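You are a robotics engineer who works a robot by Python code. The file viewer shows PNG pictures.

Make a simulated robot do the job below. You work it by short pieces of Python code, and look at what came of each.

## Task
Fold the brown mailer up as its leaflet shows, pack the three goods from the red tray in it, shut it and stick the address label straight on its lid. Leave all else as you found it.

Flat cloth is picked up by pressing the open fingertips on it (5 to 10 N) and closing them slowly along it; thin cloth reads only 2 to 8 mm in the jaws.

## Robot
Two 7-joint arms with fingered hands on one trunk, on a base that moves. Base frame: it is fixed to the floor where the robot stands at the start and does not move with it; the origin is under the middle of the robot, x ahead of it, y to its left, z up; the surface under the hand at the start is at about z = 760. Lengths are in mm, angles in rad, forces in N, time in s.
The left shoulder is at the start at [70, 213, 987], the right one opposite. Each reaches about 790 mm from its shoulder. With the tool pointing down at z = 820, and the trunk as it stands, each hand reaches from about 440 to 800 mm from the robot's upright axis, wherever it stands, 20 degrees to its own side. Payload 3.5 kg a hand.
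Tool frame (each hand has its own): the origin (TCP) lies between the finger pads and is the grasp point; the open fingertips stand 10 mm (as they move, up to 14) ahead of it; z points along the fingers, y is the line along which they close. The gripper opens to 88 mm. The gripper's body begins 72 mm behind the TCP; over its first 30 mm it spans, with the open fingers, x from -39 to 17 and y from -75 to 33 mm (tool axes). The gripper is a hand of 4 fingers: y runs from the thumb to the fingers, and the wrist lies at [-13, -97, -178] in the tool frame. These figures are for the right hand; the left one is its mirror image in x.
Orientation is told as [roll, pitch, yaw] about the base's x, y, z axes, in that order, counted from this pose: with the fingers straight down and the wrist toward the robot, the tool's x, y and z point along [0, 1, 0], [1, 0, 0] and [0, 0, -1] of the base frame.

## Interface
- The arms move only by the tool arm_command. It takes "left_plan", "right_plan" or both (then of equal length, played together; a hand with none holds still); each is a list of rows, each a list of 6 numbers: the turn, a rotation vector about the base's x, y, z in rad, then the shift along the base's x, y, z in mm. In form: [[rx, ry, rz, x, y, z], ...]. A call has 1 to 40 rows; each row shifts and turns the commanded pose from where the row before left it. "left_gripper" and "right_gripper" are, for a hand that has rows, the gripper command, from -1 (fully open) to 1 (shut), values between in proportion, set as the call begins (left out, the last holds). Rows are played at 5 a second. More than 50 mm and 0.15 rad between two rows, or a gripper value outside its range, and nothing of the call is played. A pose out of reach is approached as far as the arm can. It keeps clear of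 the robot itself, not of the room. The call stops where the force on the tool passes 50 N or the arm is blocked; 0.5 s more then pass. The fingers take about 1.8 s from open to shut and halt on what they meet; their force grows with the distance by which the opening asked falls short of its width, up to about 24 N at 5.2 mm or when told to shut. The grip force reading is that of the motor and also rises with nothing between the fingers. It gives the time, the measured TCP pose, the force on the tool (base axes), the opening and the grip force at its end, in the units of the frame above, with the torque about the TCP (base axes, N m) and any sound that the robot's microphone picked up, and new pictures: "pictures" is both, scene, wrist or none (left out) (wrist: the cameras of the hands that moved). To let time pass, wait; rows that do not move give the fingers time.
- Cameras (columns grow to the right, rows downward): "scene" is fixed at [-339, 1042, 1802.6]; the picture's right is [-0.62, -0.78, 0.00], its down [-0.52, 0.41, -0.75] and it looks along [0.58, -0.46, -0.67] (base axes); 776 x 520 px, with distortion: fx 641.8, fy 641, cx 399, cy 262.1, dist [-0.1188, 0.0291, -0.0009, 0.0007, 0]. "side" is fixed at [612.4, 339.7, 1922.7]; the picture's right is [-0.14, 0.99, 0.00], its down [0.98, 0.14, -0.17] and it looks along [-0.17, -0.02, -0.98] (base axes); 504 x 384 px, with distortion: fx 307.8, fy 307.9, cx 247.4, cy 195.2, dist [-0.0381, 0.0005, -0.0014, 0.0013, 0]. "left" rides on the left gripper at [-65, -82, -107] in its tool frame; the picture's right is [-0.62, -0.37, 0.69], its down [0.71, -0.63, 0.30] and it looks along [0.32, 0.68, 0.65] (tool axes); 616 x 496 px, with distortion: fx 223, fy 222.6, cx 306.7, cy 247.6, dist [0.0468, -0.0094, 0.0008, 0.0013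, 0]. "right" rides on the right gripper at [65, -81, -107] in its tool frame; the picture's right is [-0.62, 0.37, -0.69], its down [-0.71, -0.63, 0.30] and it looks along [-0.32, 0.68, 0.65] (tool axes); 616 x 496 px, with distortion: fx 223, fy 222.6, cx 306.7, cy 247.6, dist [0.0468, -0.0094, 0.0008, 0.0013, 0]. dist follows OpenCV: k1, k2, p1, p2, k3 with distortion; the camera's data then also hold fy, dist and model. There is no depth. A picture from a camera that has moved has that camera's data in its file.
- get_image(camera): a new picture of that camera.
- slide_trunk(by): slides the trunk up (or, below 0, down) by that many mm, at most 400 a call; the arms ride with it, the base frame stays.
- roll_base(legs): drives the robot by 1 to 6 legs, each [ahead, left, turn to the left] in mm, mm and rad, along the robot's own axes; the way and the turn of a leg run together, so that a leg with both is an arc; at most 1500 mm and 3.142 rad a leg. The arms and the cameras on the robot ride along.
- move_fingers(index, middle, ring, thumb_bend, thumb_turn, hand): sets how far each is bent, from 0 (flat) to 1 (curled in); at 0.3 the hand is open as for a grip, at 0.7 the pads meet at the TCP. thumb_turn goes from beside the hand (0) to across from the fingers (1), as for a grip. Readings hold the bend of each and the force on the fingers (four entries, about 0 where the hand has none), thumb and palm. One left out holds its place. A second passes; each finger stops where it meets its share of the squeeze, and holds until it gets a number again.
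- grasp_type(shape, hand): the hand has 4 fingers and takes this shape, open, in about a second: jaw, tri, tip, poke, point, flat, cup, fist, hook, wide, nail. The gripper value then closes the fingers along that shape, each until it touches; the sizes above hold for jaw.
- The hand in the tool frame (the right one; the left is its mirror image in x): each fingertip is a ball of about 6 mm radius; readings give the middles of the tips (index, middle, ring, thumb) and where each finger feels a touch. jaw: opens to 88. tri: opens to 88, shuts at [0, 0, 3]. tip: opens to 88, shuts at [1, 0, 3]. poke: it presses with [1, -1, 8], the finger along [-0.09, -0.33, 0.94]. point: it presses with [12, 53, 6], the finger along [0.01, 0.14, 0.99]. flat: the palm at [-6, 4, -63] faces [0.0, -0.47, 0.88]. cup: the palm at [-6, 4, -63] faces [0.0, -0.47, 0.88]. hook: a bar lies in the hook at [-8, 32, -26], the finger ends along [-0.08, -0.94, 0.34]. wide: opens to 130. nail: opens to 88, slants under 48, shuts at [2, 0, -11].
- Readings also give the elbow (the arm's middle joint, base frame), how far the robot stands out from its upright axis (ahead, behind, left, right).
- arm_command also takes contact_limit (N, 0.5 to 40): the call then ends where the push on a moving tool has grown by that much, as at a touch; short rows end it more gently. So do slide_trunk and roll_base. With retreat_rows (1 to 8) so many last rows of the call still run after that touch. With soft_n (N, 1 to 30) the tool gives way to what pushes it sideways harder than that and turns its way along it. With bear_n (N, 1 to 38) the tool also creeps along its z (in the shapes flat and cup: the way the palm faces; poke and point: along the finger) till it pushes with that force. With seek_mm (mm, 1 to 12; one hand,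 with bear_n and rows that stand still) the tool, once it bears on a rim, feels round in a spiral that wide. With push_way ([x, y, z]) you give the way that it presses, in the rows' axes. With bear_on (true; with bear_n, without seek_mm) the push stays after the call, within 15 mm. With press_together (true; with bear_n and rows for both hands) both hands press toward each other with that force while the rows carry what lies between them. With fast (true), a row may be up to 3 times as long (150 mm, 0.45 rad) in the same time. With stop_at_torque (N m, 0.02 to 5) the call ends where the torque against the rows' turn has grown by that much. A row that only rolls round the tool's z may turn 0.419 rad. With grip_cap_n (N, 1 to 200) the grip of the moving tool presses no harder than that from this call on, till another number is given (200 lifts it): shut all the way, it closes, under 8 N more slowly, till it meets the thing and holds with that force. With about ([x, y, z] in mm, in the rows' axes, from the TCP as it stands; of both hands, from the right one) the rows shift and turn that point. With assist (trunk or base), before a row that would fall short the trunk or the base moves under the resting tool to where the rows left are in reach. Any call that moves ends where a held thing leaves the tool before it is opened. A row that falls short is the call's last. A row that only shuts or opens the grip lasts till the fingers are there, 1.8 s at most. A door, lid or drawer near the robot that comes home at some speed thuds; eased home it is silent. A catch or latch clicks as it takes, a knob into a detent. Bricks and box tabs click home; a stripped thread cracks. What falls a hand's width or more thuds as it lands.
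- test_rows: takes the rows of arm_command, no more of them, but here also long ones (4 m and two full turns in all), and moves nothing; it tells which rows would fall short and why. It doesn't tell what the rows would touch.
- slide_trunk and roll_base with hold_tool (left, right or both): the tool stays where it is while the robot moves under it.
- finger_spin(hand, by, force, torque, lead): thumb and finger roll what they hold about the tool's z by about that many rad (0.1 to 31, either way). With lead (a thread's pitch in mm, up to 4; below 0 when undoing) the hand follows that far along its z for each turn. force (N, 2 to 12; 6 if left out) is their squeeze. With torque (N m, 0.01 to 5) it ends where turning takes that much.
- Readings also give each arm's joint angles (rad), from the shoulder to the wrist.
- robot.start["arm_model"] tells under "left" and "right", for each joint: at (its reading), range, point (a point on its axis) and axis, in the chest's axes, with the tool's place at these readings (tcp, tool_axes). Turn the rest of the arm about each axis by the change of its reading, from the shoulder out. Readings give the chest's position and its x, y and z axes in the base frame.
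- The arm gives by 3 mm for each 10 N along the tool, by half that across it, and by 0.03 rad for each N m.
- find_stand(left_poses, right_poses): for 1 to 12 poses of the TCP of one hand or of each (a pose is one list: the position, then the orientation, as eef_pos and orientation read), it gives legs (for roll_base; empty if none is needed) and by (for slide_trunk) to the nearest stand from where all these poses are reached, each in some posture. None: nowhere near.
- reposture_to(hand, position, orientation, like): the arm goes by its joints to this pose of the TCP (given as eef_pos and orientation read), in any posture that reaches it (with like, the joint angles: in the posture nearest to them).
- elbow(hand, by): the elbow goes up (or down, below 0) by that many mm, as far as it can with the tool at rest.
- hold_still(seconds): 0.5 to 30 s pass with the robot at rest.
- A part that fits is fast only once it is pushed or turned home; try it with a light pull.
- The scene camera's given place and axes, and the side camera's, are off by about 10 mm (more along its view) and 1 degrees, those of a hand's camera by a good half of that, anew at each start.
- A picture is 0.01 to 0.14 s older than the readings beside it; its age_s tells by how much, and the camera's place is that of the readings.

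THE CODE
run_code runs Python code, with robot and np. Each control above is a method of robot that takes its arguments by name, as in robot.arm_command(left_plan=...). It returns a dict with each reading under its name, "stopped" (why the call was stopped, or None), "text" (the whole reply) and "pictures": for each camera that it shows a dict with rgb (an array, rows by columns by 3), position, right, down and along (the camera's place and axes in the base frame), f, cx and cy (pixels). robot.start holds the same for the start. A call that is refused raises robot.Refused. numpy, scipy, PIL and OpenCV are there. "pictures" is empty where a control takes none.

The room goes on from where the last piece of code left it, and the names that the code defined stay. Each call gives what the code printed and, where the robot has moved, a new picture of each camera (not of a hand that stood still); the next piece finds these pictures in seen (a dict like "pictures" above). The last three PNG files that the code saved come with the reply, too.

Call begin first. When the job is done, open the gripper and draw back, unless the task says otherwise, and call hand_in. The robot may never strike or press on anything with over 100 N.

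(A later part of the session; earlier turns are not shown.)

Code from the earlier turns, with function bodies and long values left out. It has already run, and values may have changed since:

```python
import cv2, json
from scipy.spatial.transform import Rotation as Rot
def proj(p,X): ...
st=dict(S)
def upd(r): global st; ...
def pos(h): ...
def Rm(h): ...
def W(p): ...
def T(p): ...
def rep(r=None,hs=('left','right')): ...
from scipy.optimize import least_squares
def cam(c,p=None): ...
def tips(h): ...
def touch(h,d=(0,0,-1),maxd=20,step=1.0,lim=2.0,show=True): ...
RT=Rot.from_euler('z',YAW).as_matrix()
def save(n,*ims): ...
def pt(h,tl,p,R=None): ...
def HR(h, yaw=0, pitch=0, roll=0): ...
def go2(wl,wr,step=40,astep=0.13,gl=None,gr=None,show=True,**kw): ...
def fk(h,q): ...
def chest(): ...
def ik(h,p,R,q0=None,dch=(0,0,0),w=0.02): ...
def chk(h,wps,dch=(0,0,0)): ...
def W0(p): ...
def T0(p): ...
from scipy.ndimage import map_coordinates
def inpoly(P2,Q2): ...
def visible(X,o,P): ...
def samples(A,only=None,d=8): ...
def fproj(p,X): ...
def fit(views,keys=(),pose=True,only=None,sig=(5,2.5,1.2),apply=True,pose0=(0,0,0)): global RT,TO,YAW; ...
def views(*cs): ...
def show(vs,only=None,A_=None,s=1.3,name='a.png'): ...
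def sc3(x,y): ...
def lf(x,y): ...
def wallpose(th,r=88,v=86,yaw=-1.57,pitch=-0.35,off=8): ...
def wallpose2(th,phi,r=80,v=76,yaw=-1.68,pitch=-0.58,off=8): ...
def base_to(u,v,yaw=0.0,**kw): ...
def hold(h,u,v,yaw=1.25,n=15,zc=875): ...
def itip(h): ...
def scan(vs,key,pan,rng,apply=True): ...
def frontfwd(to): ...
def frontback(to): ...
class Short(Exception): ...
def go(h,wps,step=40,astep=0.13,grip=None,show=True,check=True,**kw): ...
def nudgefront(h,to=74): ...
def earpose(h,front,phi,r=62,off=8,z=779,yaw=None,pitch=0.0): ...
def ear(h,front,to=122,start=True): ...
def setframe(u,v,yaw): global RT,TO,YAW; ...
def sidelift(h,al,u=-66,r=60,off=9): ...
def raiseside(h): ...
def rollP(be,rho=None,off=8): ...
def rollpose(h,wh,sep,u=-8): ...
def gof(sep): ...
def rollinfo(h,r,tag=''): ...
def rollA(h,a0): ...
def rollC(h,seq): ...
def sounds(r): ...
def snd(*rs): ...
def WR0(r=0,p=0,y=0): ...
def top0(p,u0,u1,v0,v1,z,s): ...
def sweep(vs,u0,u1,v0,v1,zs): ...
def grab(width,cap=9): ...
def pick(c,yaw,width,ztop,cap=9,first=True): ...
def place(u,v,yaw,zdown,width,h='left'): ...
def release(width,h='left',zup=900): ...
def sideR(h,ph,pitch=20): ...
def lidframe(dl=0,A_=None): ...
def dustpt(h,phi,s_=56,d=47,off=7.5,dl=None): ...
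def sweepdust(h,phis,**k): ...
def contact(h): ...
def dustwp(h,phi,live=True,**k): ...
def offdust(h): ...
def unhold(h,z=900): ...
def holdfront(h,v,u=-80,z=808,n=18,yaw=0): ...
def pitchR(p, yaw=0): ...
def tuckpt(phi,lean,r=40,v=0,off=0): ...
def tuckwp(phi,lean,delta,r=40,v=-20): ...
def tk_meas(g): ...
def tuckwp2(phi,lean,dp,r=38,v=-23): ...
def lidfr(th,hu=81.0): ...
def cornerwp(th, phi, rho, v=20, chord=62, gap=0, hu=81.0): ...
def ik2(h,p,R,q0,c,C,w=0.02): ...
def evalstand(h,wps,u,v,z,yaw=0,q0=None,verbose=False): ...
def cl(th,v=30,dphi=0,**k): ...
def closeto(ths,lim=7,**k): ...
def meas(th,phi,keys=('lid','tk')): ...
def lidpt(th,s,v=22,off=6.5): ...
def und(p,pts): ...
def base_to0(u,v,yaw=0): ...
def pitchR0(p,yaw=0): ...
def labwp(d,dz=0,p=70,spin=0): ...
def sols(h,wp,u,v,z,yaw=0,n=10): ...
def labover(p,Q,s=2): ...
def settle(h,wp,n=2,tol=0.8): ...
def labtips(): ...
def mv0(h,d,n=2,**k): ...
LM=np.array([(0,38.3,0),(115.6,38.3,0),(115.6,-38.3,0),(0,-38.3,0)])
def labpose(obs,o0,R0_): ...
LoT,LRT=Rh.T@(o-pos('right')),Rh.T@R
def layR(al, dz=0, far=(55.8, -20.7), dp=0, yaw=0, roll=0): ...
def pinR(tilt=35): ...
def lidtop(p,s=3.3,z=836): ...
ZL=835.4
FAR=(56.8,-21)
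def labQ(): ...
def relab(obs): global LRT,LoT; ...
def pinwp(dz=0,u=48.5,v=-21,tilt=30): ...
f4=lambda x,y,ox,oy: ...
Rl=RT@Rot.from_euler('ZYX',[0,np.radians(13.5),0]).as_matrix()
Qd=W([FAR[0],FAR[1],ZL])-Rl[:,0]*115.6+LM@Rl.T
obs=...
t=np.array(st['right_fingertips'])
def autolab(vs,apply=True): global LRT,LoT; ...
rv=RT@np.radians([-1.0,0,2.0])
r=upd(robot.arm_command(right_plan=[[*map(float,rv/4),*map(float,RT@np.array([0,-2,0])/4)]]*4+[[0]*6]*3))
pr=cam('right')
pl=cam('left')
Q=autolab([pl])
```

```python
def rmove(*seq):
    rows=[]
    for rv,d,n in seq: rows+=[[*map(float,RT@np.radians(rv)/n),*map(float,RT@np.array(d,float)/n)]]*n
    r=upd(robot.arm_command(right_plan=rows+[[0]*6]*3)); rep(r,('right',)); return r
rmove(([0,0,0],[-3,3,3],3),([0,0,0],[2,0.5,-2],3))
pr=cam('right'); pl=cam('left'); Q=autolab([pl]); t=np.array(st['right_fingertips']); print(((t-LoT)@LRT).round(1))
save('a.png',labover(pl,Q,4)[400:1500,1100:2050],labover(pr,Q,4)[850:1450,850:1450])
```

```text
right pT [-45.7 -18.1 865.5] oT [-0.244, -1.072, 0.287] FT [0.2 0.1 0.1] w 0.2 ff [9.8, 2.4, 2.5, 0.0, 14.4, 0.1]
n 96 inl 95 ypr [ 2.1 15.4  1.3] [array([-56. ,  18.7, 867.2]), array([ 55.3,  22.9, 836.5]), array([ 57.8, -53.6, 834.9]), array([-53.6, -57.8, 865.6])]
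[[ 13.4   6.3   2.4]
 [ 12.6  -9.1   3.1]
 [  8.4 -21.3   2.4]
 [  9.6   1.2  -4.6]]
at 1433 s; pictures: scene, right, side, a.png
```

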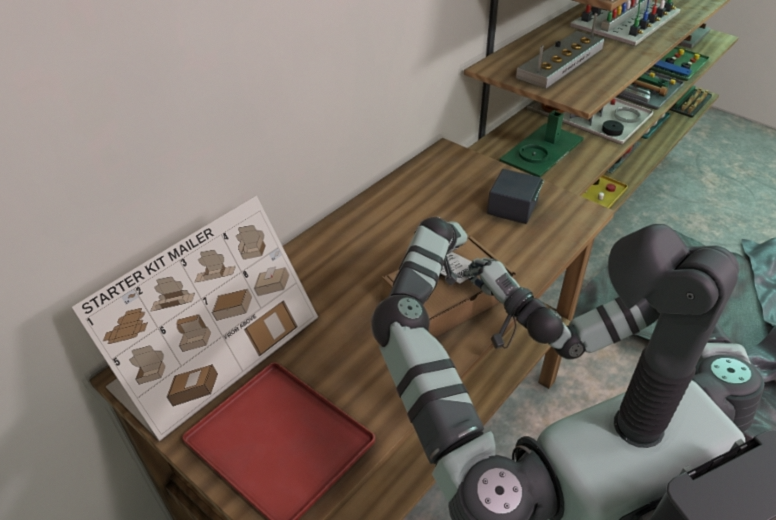

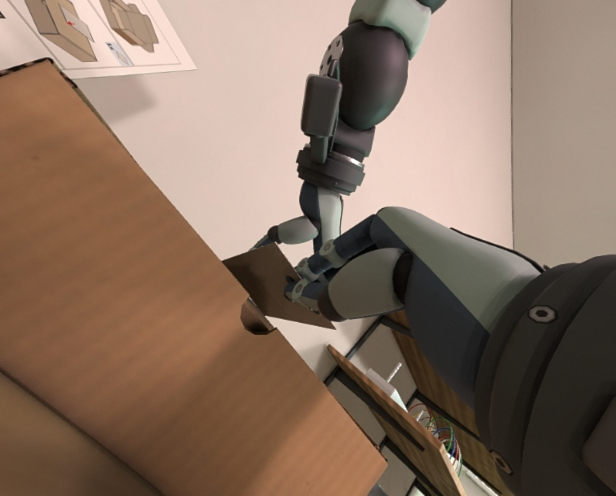

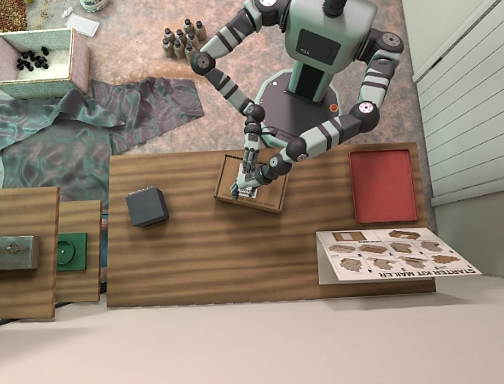

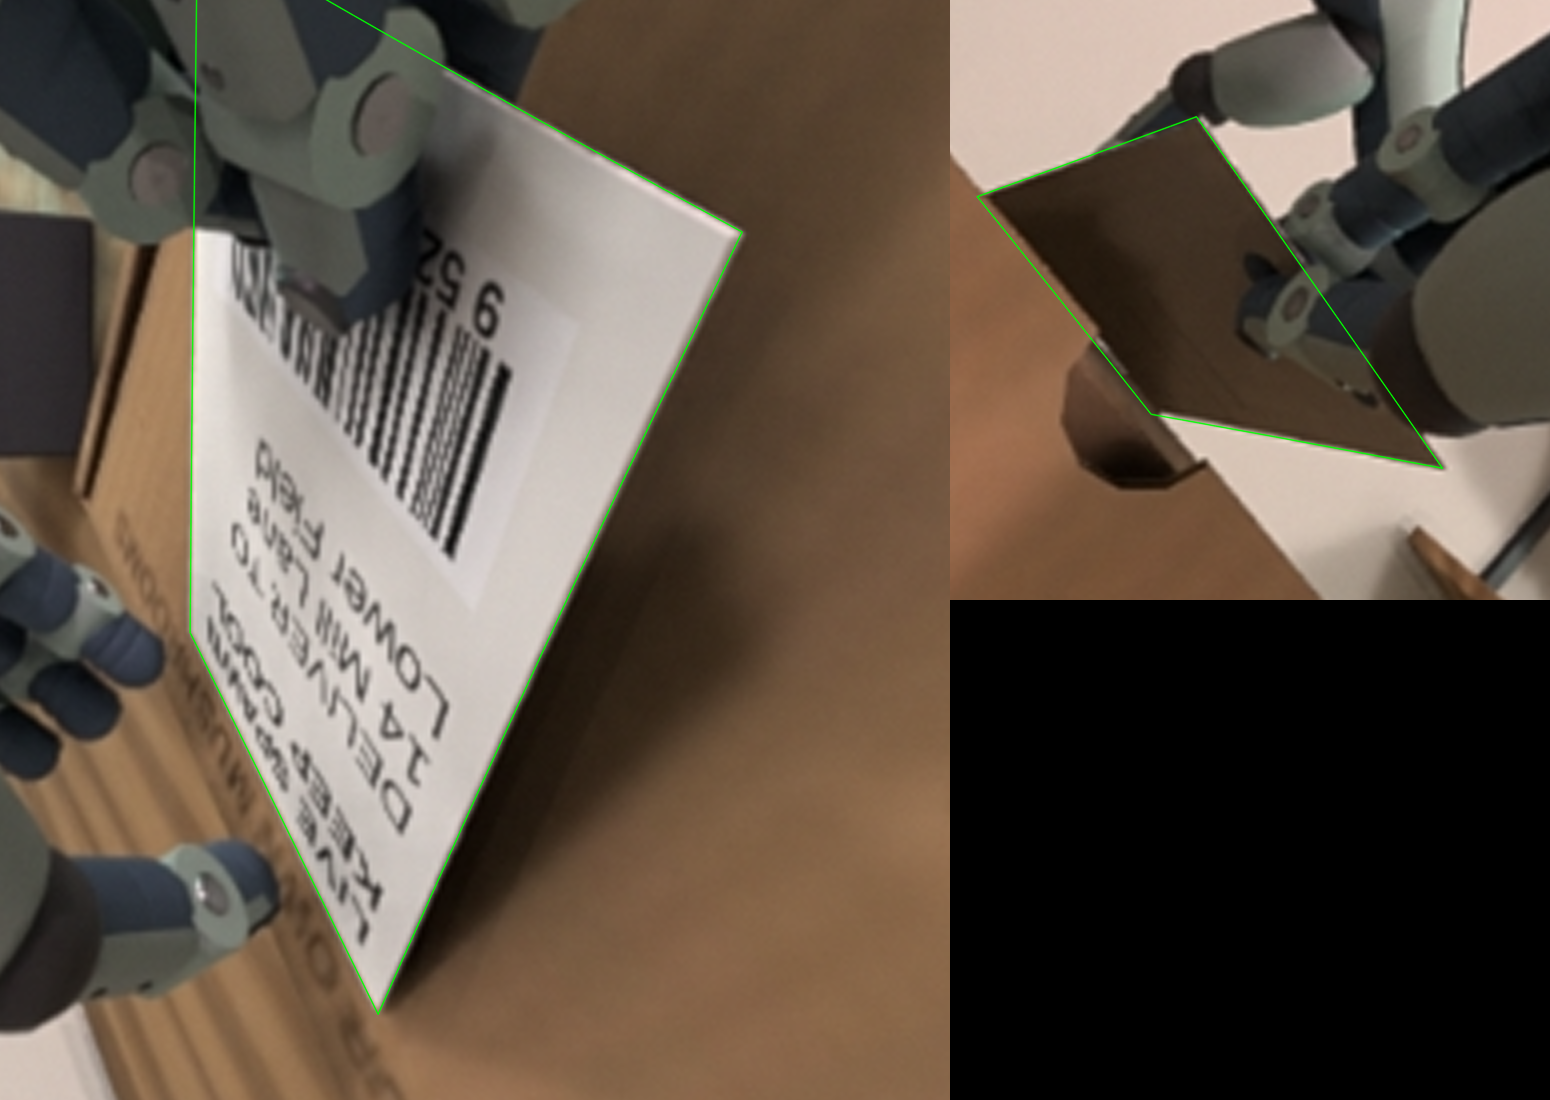

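```python
rmove(([-0.4,0,-2.0],[-2.5,-1.3,2.5],3),([0,0,0],[2.3,0,-2.5],3))
pr=cam('right'); pl=cam('left'); Q=autolab([pl]); t=np.array(st['right_fingertips']); print(((t-LoT)@LRT).round(1))
save('a.png',labover(pl,Q,4)[400:1500,1100:2050],labover(pr,Q,4)[850:1450,850:1450])
```

```text
right pT [-46.9 -18.  866.6] oT [-0.256, -1.078, 0.269] FT [-0.1 -0.2  0.4] w 0.2 ff [9.7, 2.4, 2.7, 0.0, 14.2, 0.1]
n 96 inl 96 ypr [-1.3 15.4  1.5] [array([-54.3,  18. , 867.5]), array([ 57.1,  15.4, 836.8]), array([ 54.8, -61.1, 834.9]), array([-56.6, -58.6, 865.6])]
[[ 12.3   7.9   3.1]
 [ 11.5  -6.5   3.9]
 [  8.1 -19.8   3.5]
 [  9.    1.7  -4.4]]
at 1435 s; pictures: scene, side, a.png
```

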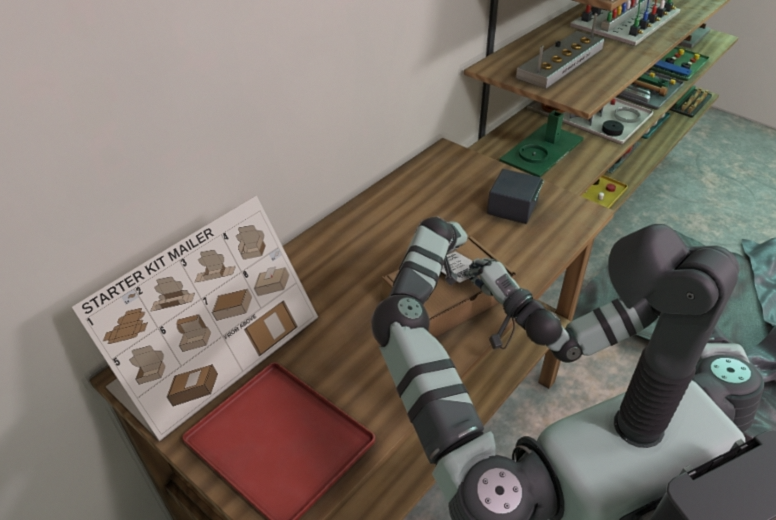

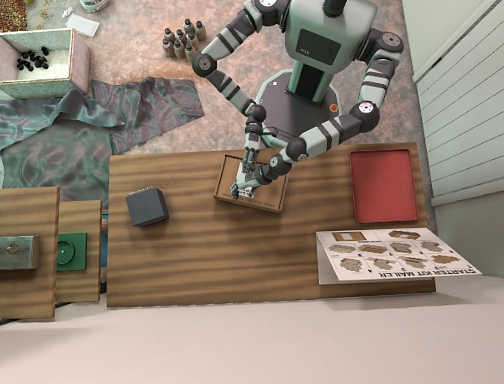

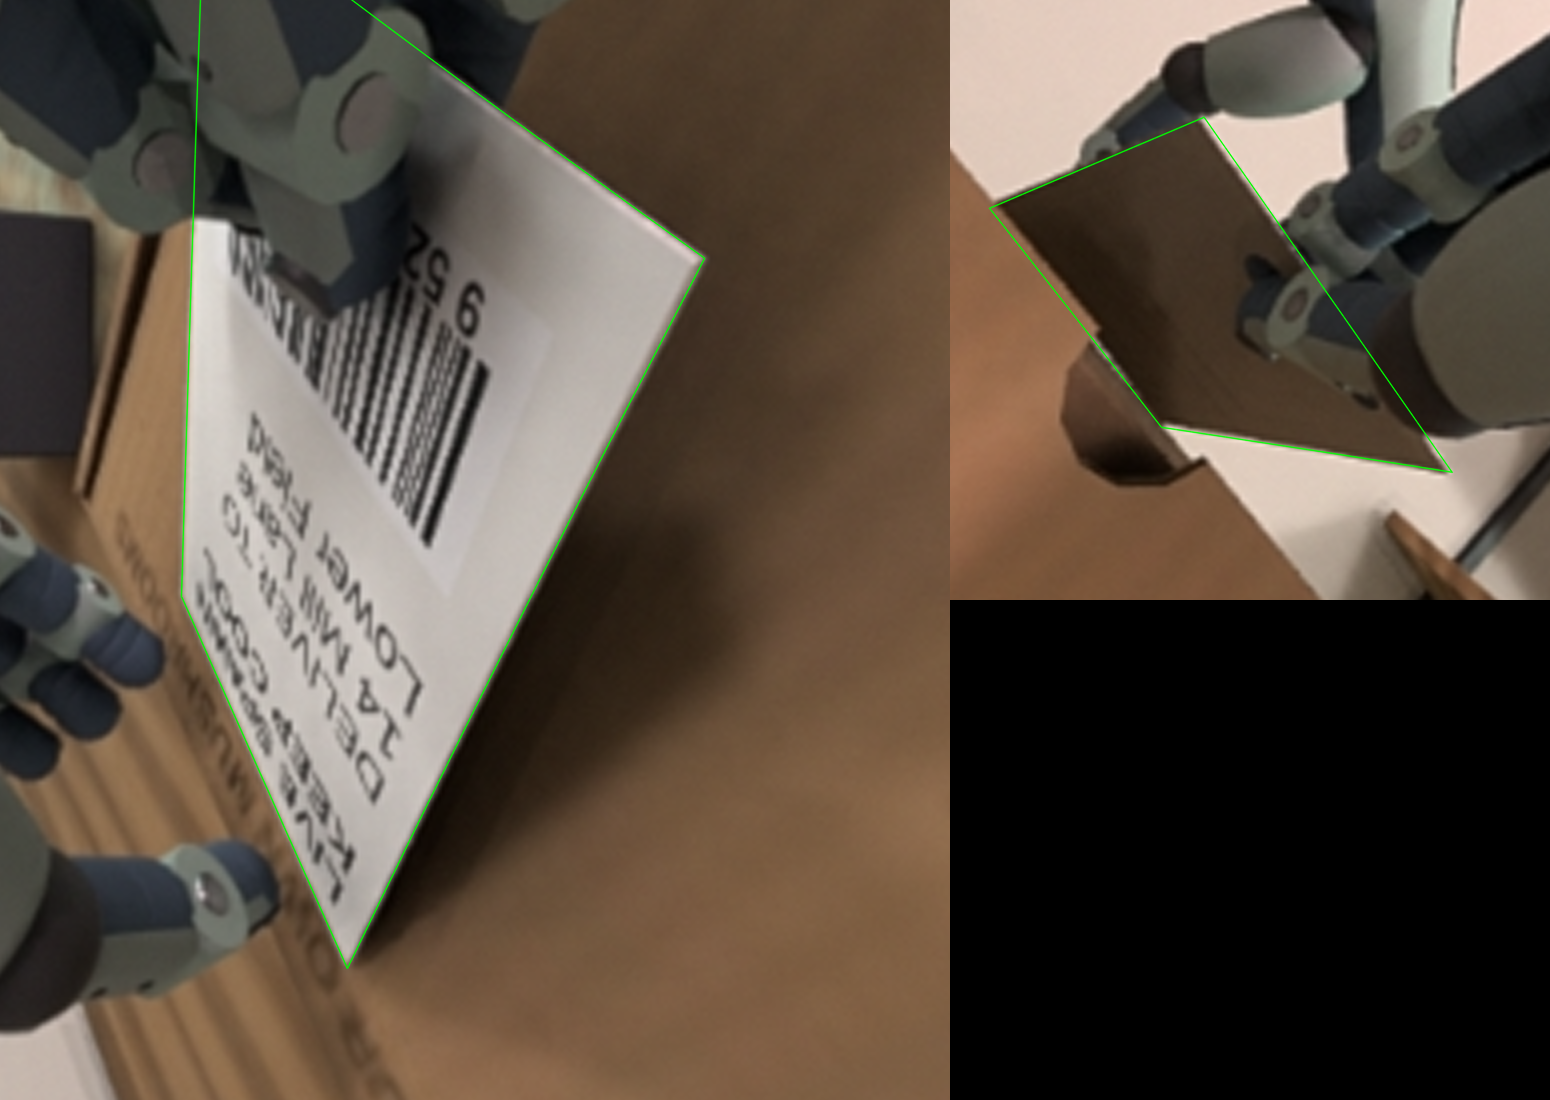

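```python
rmove(([0,0,0.4],[0,-2,0],3))
pl=cam('left'); Q=autolab([pl])
yaw=np.degrees(Rot.from_matrix(RT.T@Rm('right')@LRT).as_euler('ZYX'))[0]
if abs(yaw)<1.0:
    fu=(T(Q[1])[0]+T(Q[2])[0])/2; fv=(T(Q[1])[1]+T(Q[2])[1])/2
    Rp=Rot.from_rotvec(RT[:,0]*np.radians(-2.5)).as_matrix()@Rm('left'); t=np.array(st['left_fingertips'])
    go('left',[pt('left',(t[0]+t[3])/2,[fu-6,fv,850],Rp)],step=2,astep=0.03,show=False); upd(robot.hold_still(seconds=0.5)); print(tips('left'))
    r=touch('left',maxd=12,step=0.7,lim=2.5); print(tips('left'),r['left_touch'],snd(r),st['right_finger forces'])
    pl=cam('left'); Q=autolab([pl])
save('a.png',labover(pl,Q,3)[200:1200,700:1600])
```

```text
right pT [-47.5 -21.  866. ] oT [-0.256, -1.078, 0.271] FT [ 0.2 -1.   0.1] w 0.2 ff [9.7, 2.2, 2.8, 0.1, 14.3, 0.0]
n 95 inl 95 ypr [-0.5 14.9  2.3] [array([-55.2,  15.8, 867.4]), array([ 56.6,  14.8, 837.7]), array([ 55.1, -61.7, 834.8]), array([-56.6, -60.7, 864.5])]
[[ 52.1 -45.9 849.1]
 [ 63.2 -43.7 857.5]
 [ 75.1 -42.4 866.5]
 [ 51.8  -0.8 849.1]]
STOPPED: stopped in row 10 (left hand): the force on the tool changed by as much as was asked; the commanded pose now lies on the row's line, as far along as the tool got
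left pT [ 49.8 -23.5 848.9] oT [0.517, -0.099, -1.473] FT [ 0.3 -1.   0.7] w 32.4 ff [0.0, 0.0, 0.1, 0.0, 1.2, 0.1]
[[ 49.4 -46.4 844.2]
 [ 60.4 -44.1 852.6]
 [ 72.3 -42.9 861.6]
 [ 49.8  -0.8 845.5]] [None, None, None, [-1.9, -27.2, 10.0]] ["stopped in row 10 (left hand): the force on the tool changed by as much as was asked; the commanded pose now lies on the row's line, as far along as the tool got"] [8.3, 2.6, 4.0, 0.0, 14.6, 0.1]
n 89 inl 88 ypr [-1.9 15.7  0. ] [array([-54. ,  14.3, 867.1]), array([ 57.2,  10.5, 835.8]), array([ 54.6, -66. , 835.8]), array([-56.6, -62.3, 867.1])]
at 1441 s; pictures: scene, left, side, a.png
```

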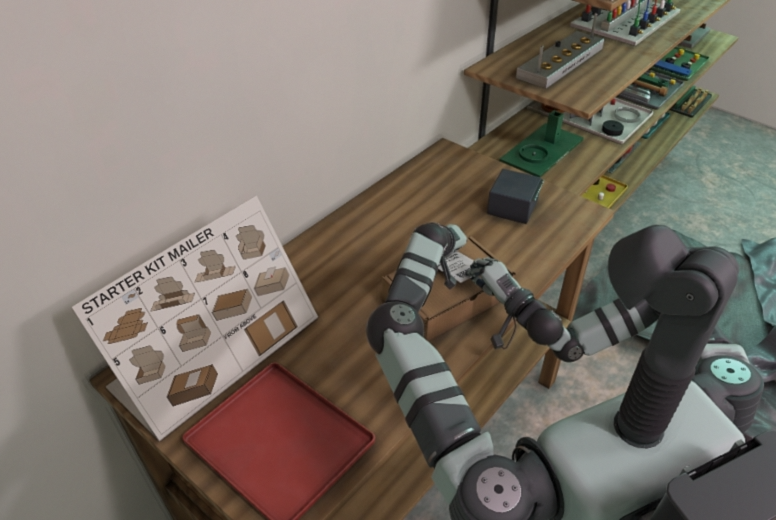

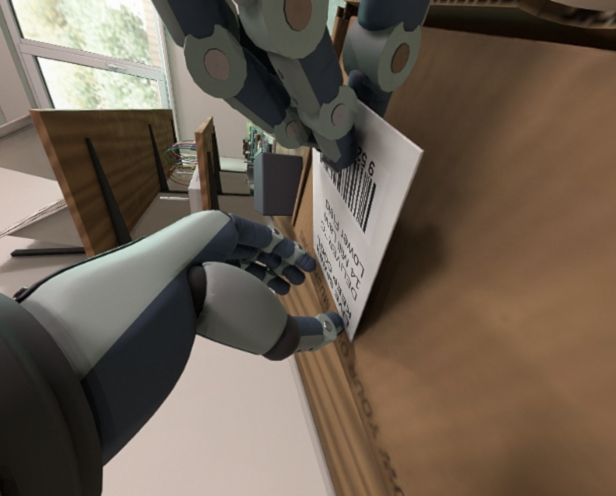

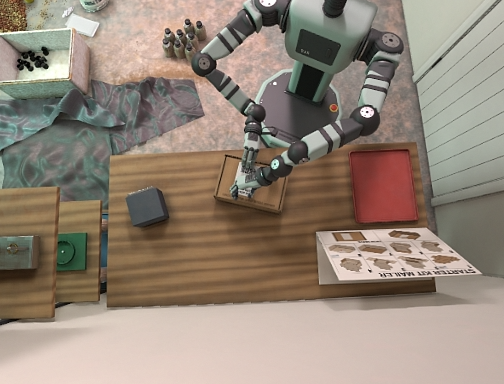

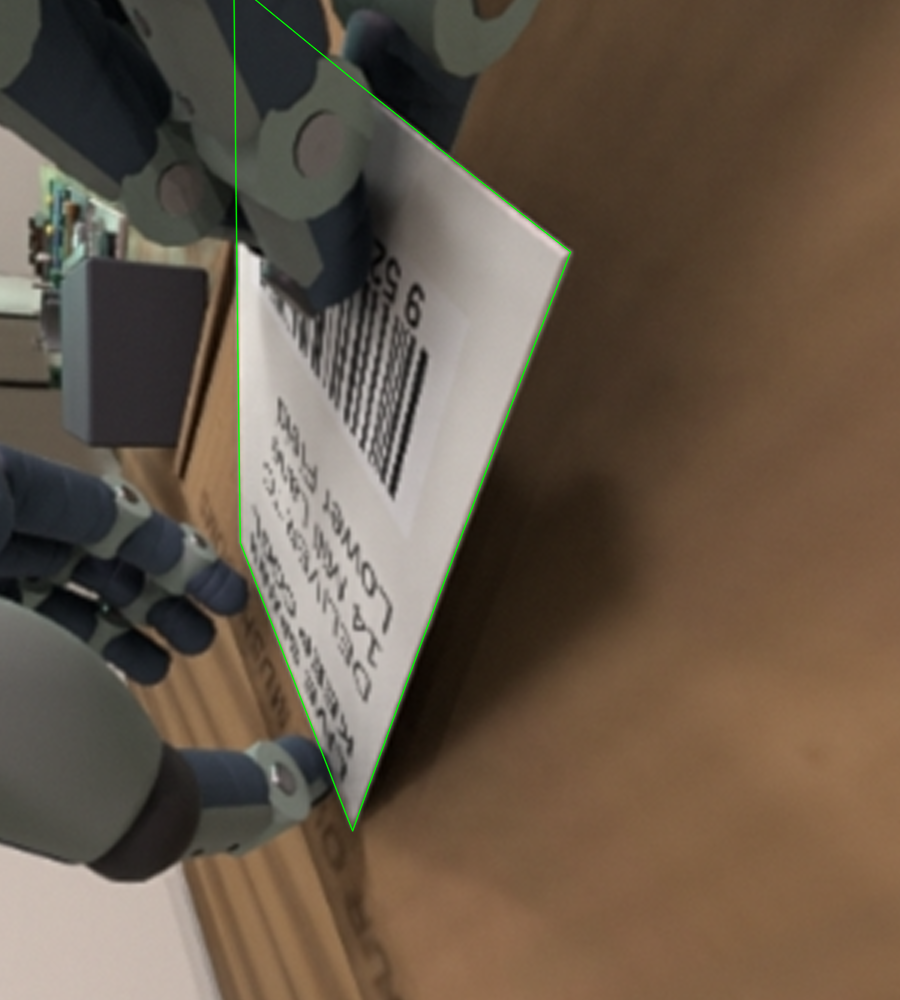

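```python
pr=cam('right')
save('a.png',cv2.resize(pl['rgb'][230:360,280:400],None,fx=7,fy=7,interpolation=cv2.INTER_CUBIC),cv2.resize(pr['rgb'][220:350,200:330],None,fx=7,fy=7,interpolation=cv2.INTER_CUBIC))
print(T(pos('left')+Rm('left')@np.array([-1.9,-27.2,10.0])),st['left_fingertips'],st['left_finger forces'])
for t in st['left_fingertips']: print(proj(pl,pos('left')+Rm('left')@np.array(t))[0])
save('b.png',lidtop(pl,z=835.5))
```

```text
[ 50.5   2.8 836.6] [[-5.7, 22.1, 4.7], [8.2, 21.8, 2.9], [23.1, 22.6, 1.0], [1.4, -22.8, 2.1]] [0.0, 0.0, 0.1, 0.0, 1.2, 0.1]
[311.8 261.9]
[298.5 274.8]
[284.3 287.1]
[332.3 321.3]
at 1441 s; pictures: a.png, b.png
```

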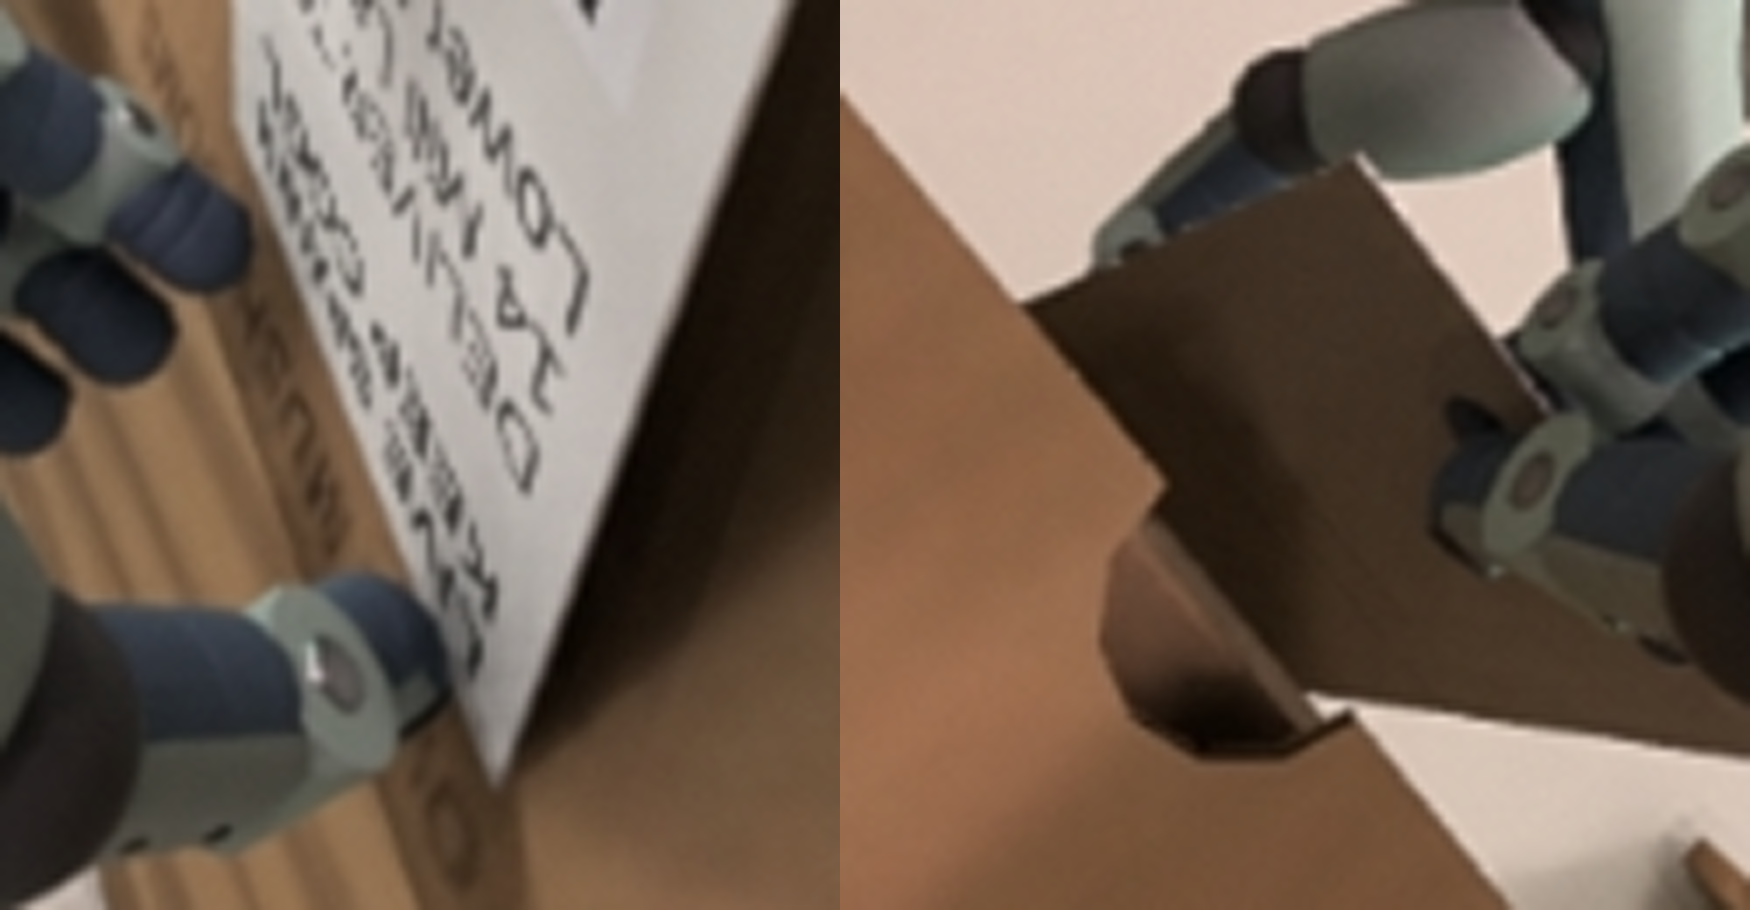

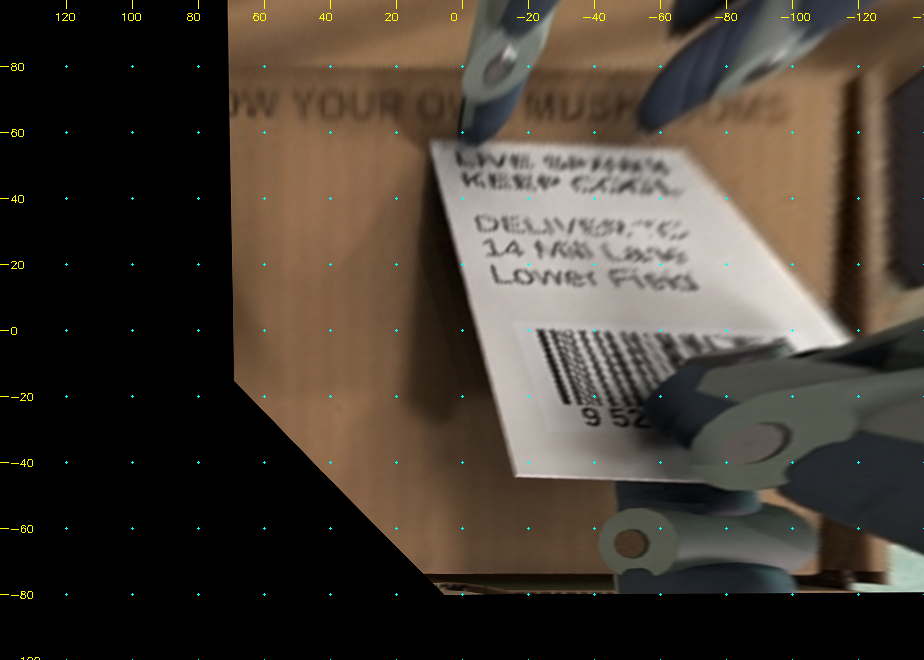

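```python
rv=RT@np.radians([3.0,0,0]); r=upd(robot.arm_command(left_plan=[[0,0,0,0,0,1.5]]*3+[[*map(float,rv/3),*map(float,RT@np.array([-4,-1,0])/3)]]*3+[[0]*6]*3)); print(tips('left'))
upd(robot.hold_still(seconds=0.5))
pl=cam('left'); Q=autolab([pl]); save('b.png',lidtop(pl,z=835.5))
```

```text
[[ 46.7 -46.6 847.7]
 [ 57.7 -44.8 856.2]
 [ 69.6 -44.1 865.3]
 [ 46.1  -1.7 851.5]]
n 91 inl 91 ypr [-1.9 15.2  1.8] [array([-53.7,  15.1, 867.8]), array([ 57.8,  11.4, 837.5]), array([ 54.6, -65.1, 835.2]), array([-56.8, -61.4, 865.5])]
at 1443 s; pictures: scene, left, side, b.png
```

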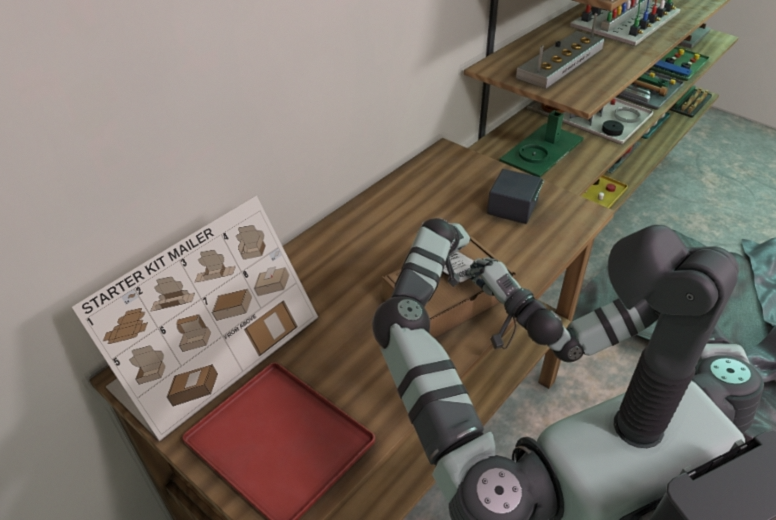

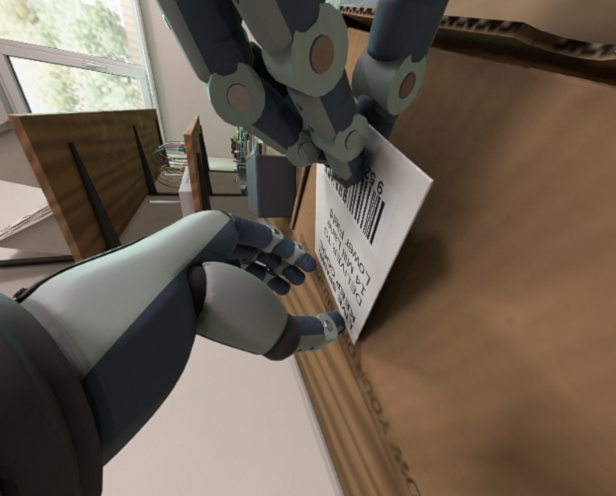

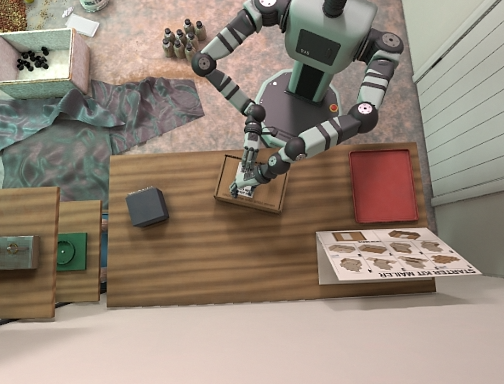

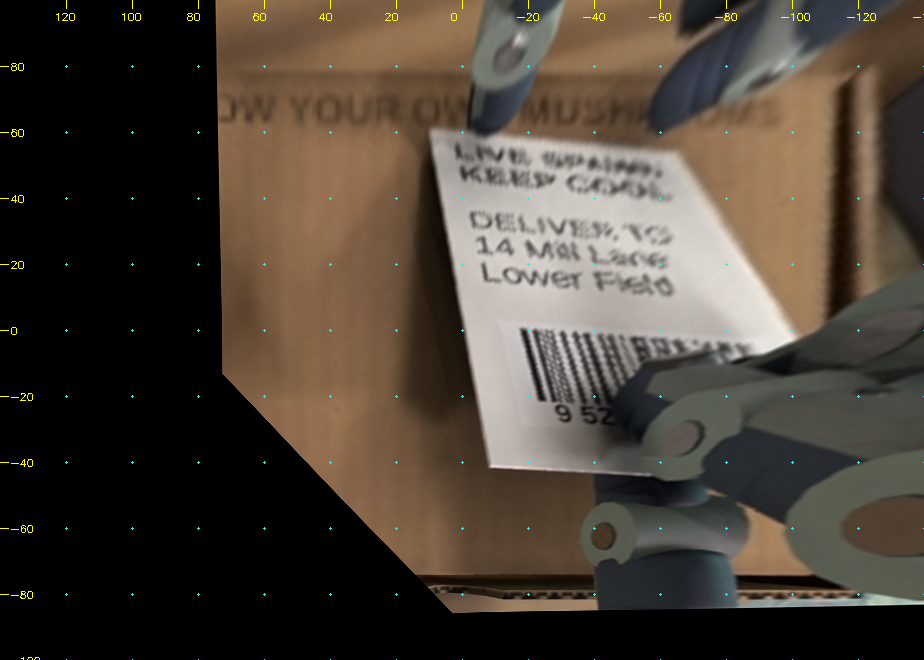

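```python
def labyaw(): return np.degrees(Rot.from_matrix(RT.T@Rm('right')@LRT).as_euler('ZYX'))[0]
rmove(([0,0,0.3],[-2,2,2],3),([0,0,0],[2.3,0,-2],3))
pl=cam('left'); Q=autolab([pl]); t=np.array(st['right_fingertips']); print(((t-LoT)@LRT).round(1))
for i in range(2):
    y=labyaw()
    if abs(y-0.2)<0.6: break
    rmove(([0,0,-(y-0.2)*0.5],[0,np.clip((y-0.2)*1.0,-2,2),0],3)); pl=cam('left'); Q=autolab([pl])
save('b.png',lidtop(pl,z=835.5))
```

```text
right pT [-46.7 -19.9 866. ] oT [-0.256, -1.078, 0.278] FT [-0.4  0.3  0.3] w 0.2 ff [9.6, 2.2, 2.8, 0.0, 14.4, 0.1]
n 89 inl 89 ypr [-3.2 15.4  2. ] [array([-52.4,  17. , 868.3]), array([ 58.9,  10.8, 837.6]), array([ 53.9, -65.6, 835. ]), array([-57.4, -59.4, 865.7])]
[[ 12.3   7.    1.9]
 [ 11.7  -7.1   2.9]
 [  8.9 -21.8   2.8]
 [  8.9   0.8  -5.5]]
right pT [-46.5 -22.8 866.5] oT [-0.255, -1.08, 0.305] FT [ 0.  -0.6  0.3] w 0.2 ff [9.4, 2.4, 2.5, 0.0, 14.0, 0.0]
n 92 inl 91 ypr [-0.9 15.9  1.8] [array([-53.8,  14.5, 869.1]), array([ 57.4,  12.8, 837.5]), array([ 55.6, -63.8, 835.2]), array([-55.6, -62.1, 866.8])]
right pT [-46.9 -22.7 864.6] oT [-0.253, -1.08, 0.313] FT [-0.5  0.3 -0.3] w 0.2 ff [9.6, 2.5, 2.5, 0.0, 14.3, 0.1]
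n 92 inl 87 ypr [-0.1 15.   1.7] [array([-54.1,  12.7, 867.1]), array([ 57.6,  12.6, 837.2]), array([ 56.9, -64. , 835. ]), array([-54.8, -63.9, 864.9])]
at 1448 s; pictures: scene, side, b.png
```

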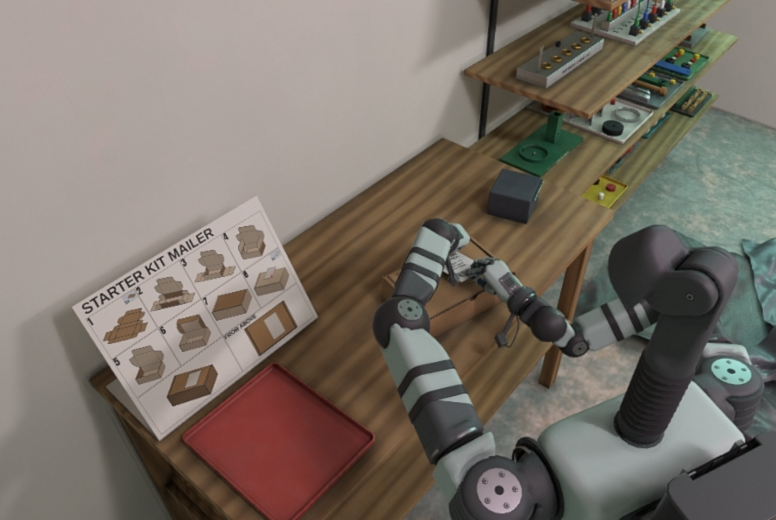

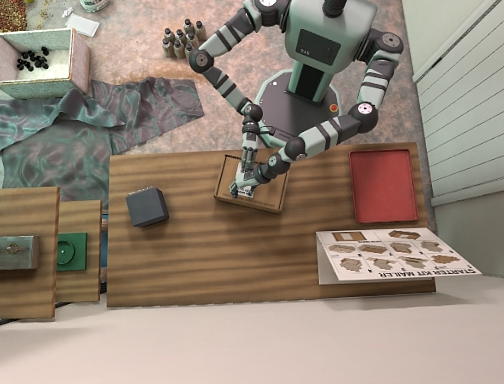

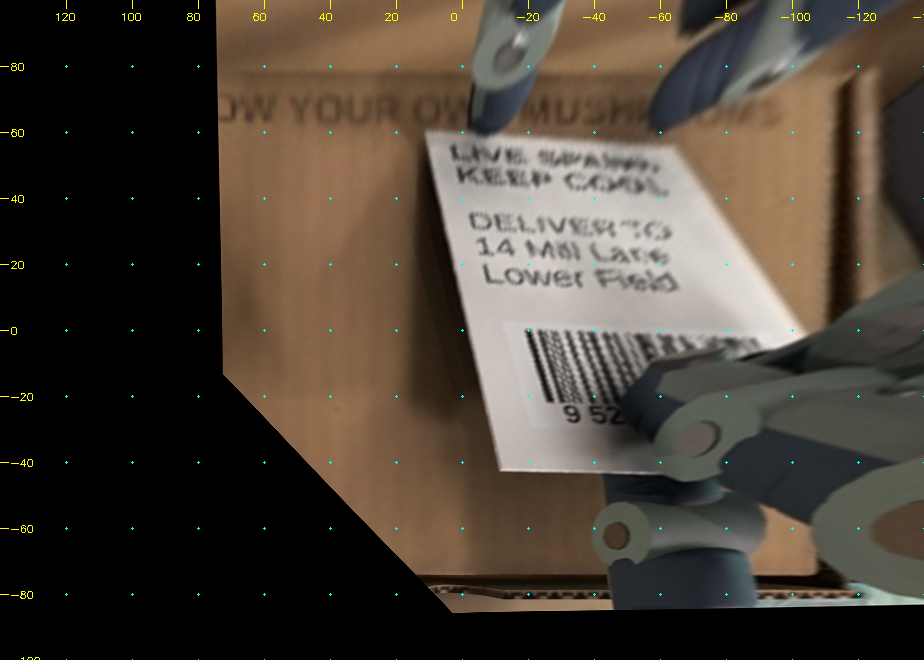

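```python
rmove(([0,0,0],[-2,4,5],4),([0,0,0],[0.5,0.5,-5],4))
pl=cam('left'); Q=autolab([pl]); t=np.array(st['right_fingertips']); print(((t-LoT)@LRT).round(1))
for i in range(3):
    y=labyaw()
    if abs(y)<0.6: break
    rmove(([0,0,-y*0.5],[0,np.clip(y*1.0,-2,2),0],3)); pl=cam('left'); Q=autolab([pl])
save('b.png',lidtop(pl,z=835.5))
```

```text
right pT [-47.4 -18.5 865.5] oT [-0.255, -1.08, 0.313] FT [ 0.2  0.3 -0.5] w 0.2 ff [9.7, 2.4, 2.5, 0.0, 14.3, 0.0]
n 96 inl 95 ypr [-0.1 15.5  1.8] [array([-55.1,  17.3, 868.3]), array([ 56.4,  17.2, 837.4]), array([ 55.6, -59.3, 835.1]), array([-55.8, -59.2, 865.9])]
[[ 12.5   7.7   1.4]
 [ 11.6  -6.4   2.3]
 [  7.7 -20.2   2.7]
 [  9.    1.6  -6.1]]
at 1450 s; pictures: scene, right, side, b.png
```

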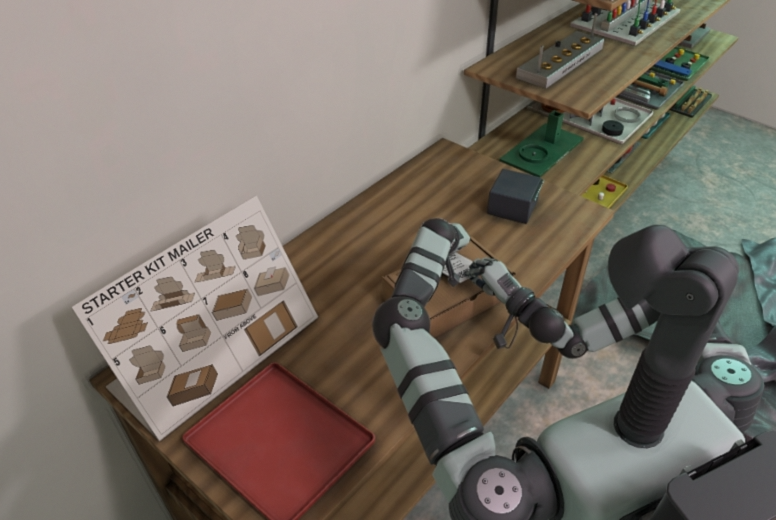

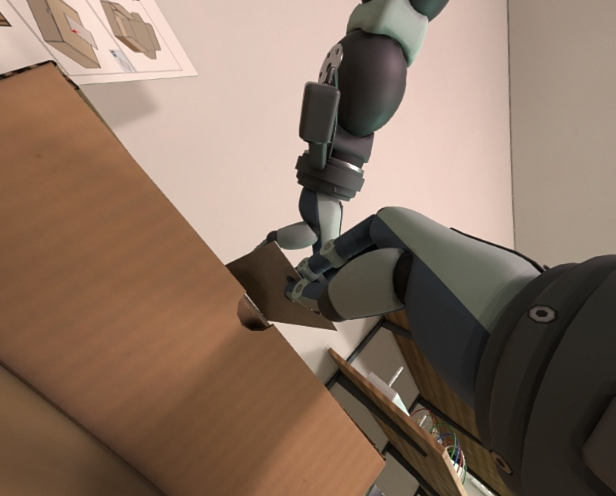

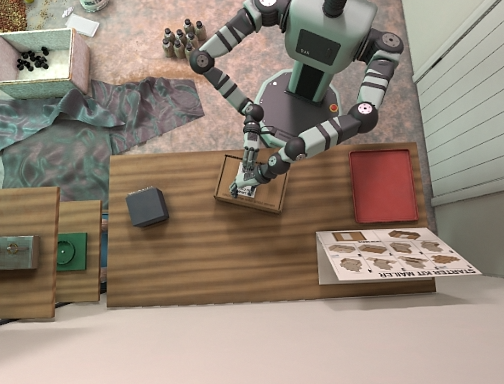

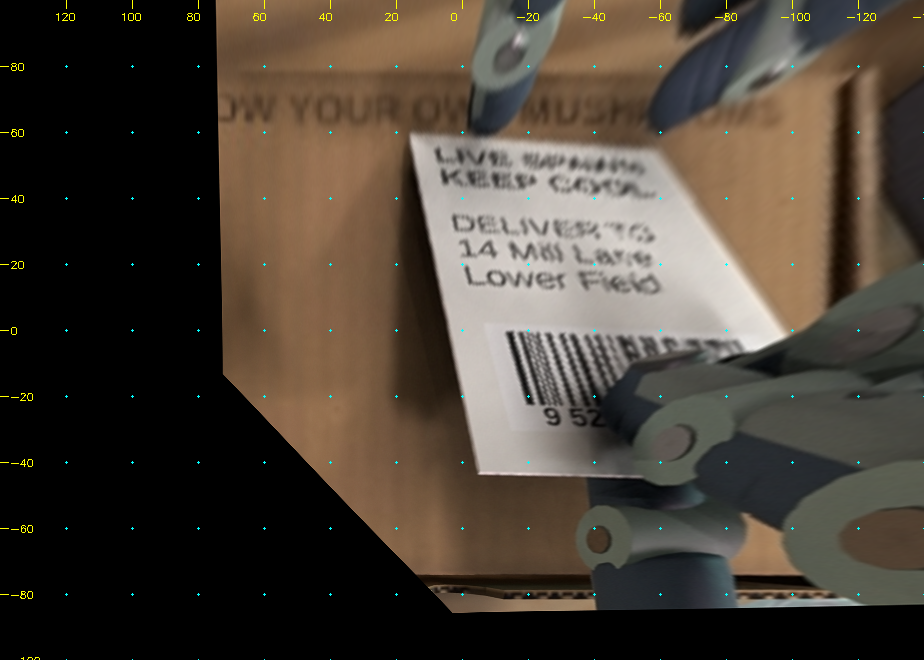

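```python
for i in range(4):
    r=upd(robot.arm_command(left_plan=[[0,0,0,0,0,-0.5]]*3+[[0]*6]*2)); print(tips('left')[[0,3]].ravel(),st['left_finger forces'],r['left_touch'])
    if st['left_finger forces'][0]+st['left_finger forces'][4]>1.5: break
pl=cam('left'); Q=autolab([pl]); save('b.png',lidtop(pl,z=835.5),cv2.resize(pl['rgb'][230:360,280:400],None,fx=5,fy=5,interpolation=cv2.INTER_CUBIC))
```

```text
Traceback (most recent call last):
  File "code170", line 2, in <module>
    r=upd(robot.arm_command(left_plan=[[0,0,0,0,0,-0.5]]*3+[[0]*6]*2)); print(tips('left')[[0,3]].ravel(),st['left_finger forces'],r['left_touch'])
                                                                                                                                   ~^^^^^^^^^^^^^^
KeyError: 'left_touch'
at 1451 s; pictures: scene, side
```

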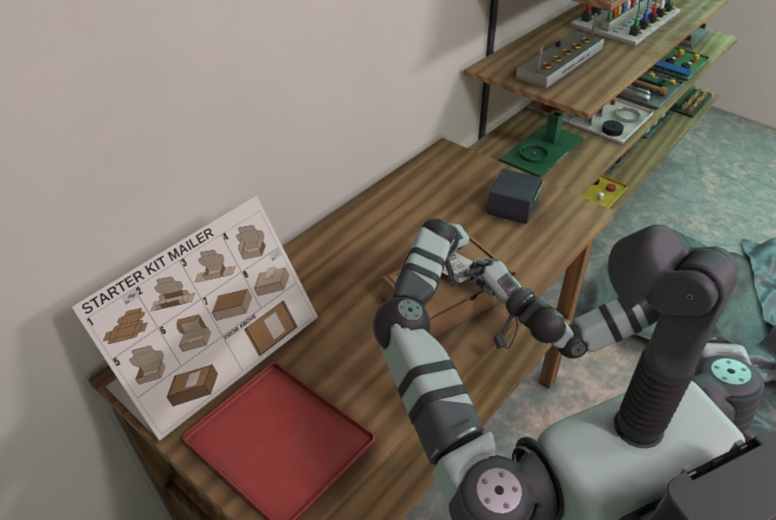

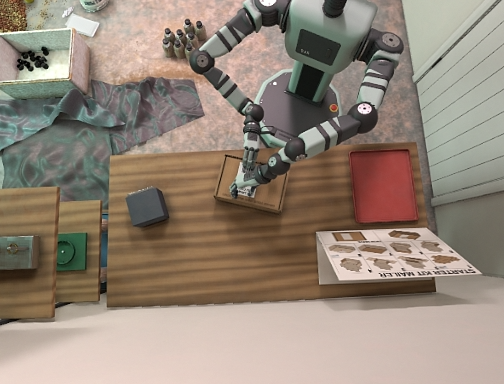

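```python
print(tips('left')[[0,3]].ravel())
for i in range(4):
    r=upd(robot.arm_command(left_plan=[[0,0,0,0,0,-0.5]]*3+[[0]*6]*2)); print(tips('left')[[0,3]].ravel(),st['left_finger forces'],r.get('left_touch'))
    if st['left_finger forces'][0]+st['left_finger forces'][4]>1.5: break
pl=cam('left'); Q=autolab([pl]); save('b.png',lidtop(pl,z=835.5),cv2.resize(pl['rgb'][230:360,280:400],None,fx=5,fy=5,interpolation=cv2.INTER_CUBIC))
```

```text
[ 47.3 -45.7 845.8  46.8  -0.9 849.6]
[ 45.2 -46.2 844.5  44.7  -1.3 848.3] [0.0, 0.1, 0.0, 0.0, 0.3, 0.0] None
[ 46.1 -47.4 843.6  45.6  -2.5 847.4] [0.3, 0.1, 0.1, 0.1, 0.4, 0.0] [None, None, None, [-3.2, -26.0, 10.1]]
[ 47.7 -48.2 844.7  47.4  -2.8 846.6] [2.6, 0.1, 0.0, 0.0, 0.1, 0.0] [[-8.6, 23.0, 10.1], None, None, None]
n 87 inl 84 ypr [ 0.  15.7 -0.1] [array([-56.3,  16. , 867.5]), array([ 55. ,  16. , 836.2]), array([ 55.1, -60.6, 836.4]), array([-56.2, -60.6, 867.7])]
at 1454 s; pictures: scene, left, side, b.png
```

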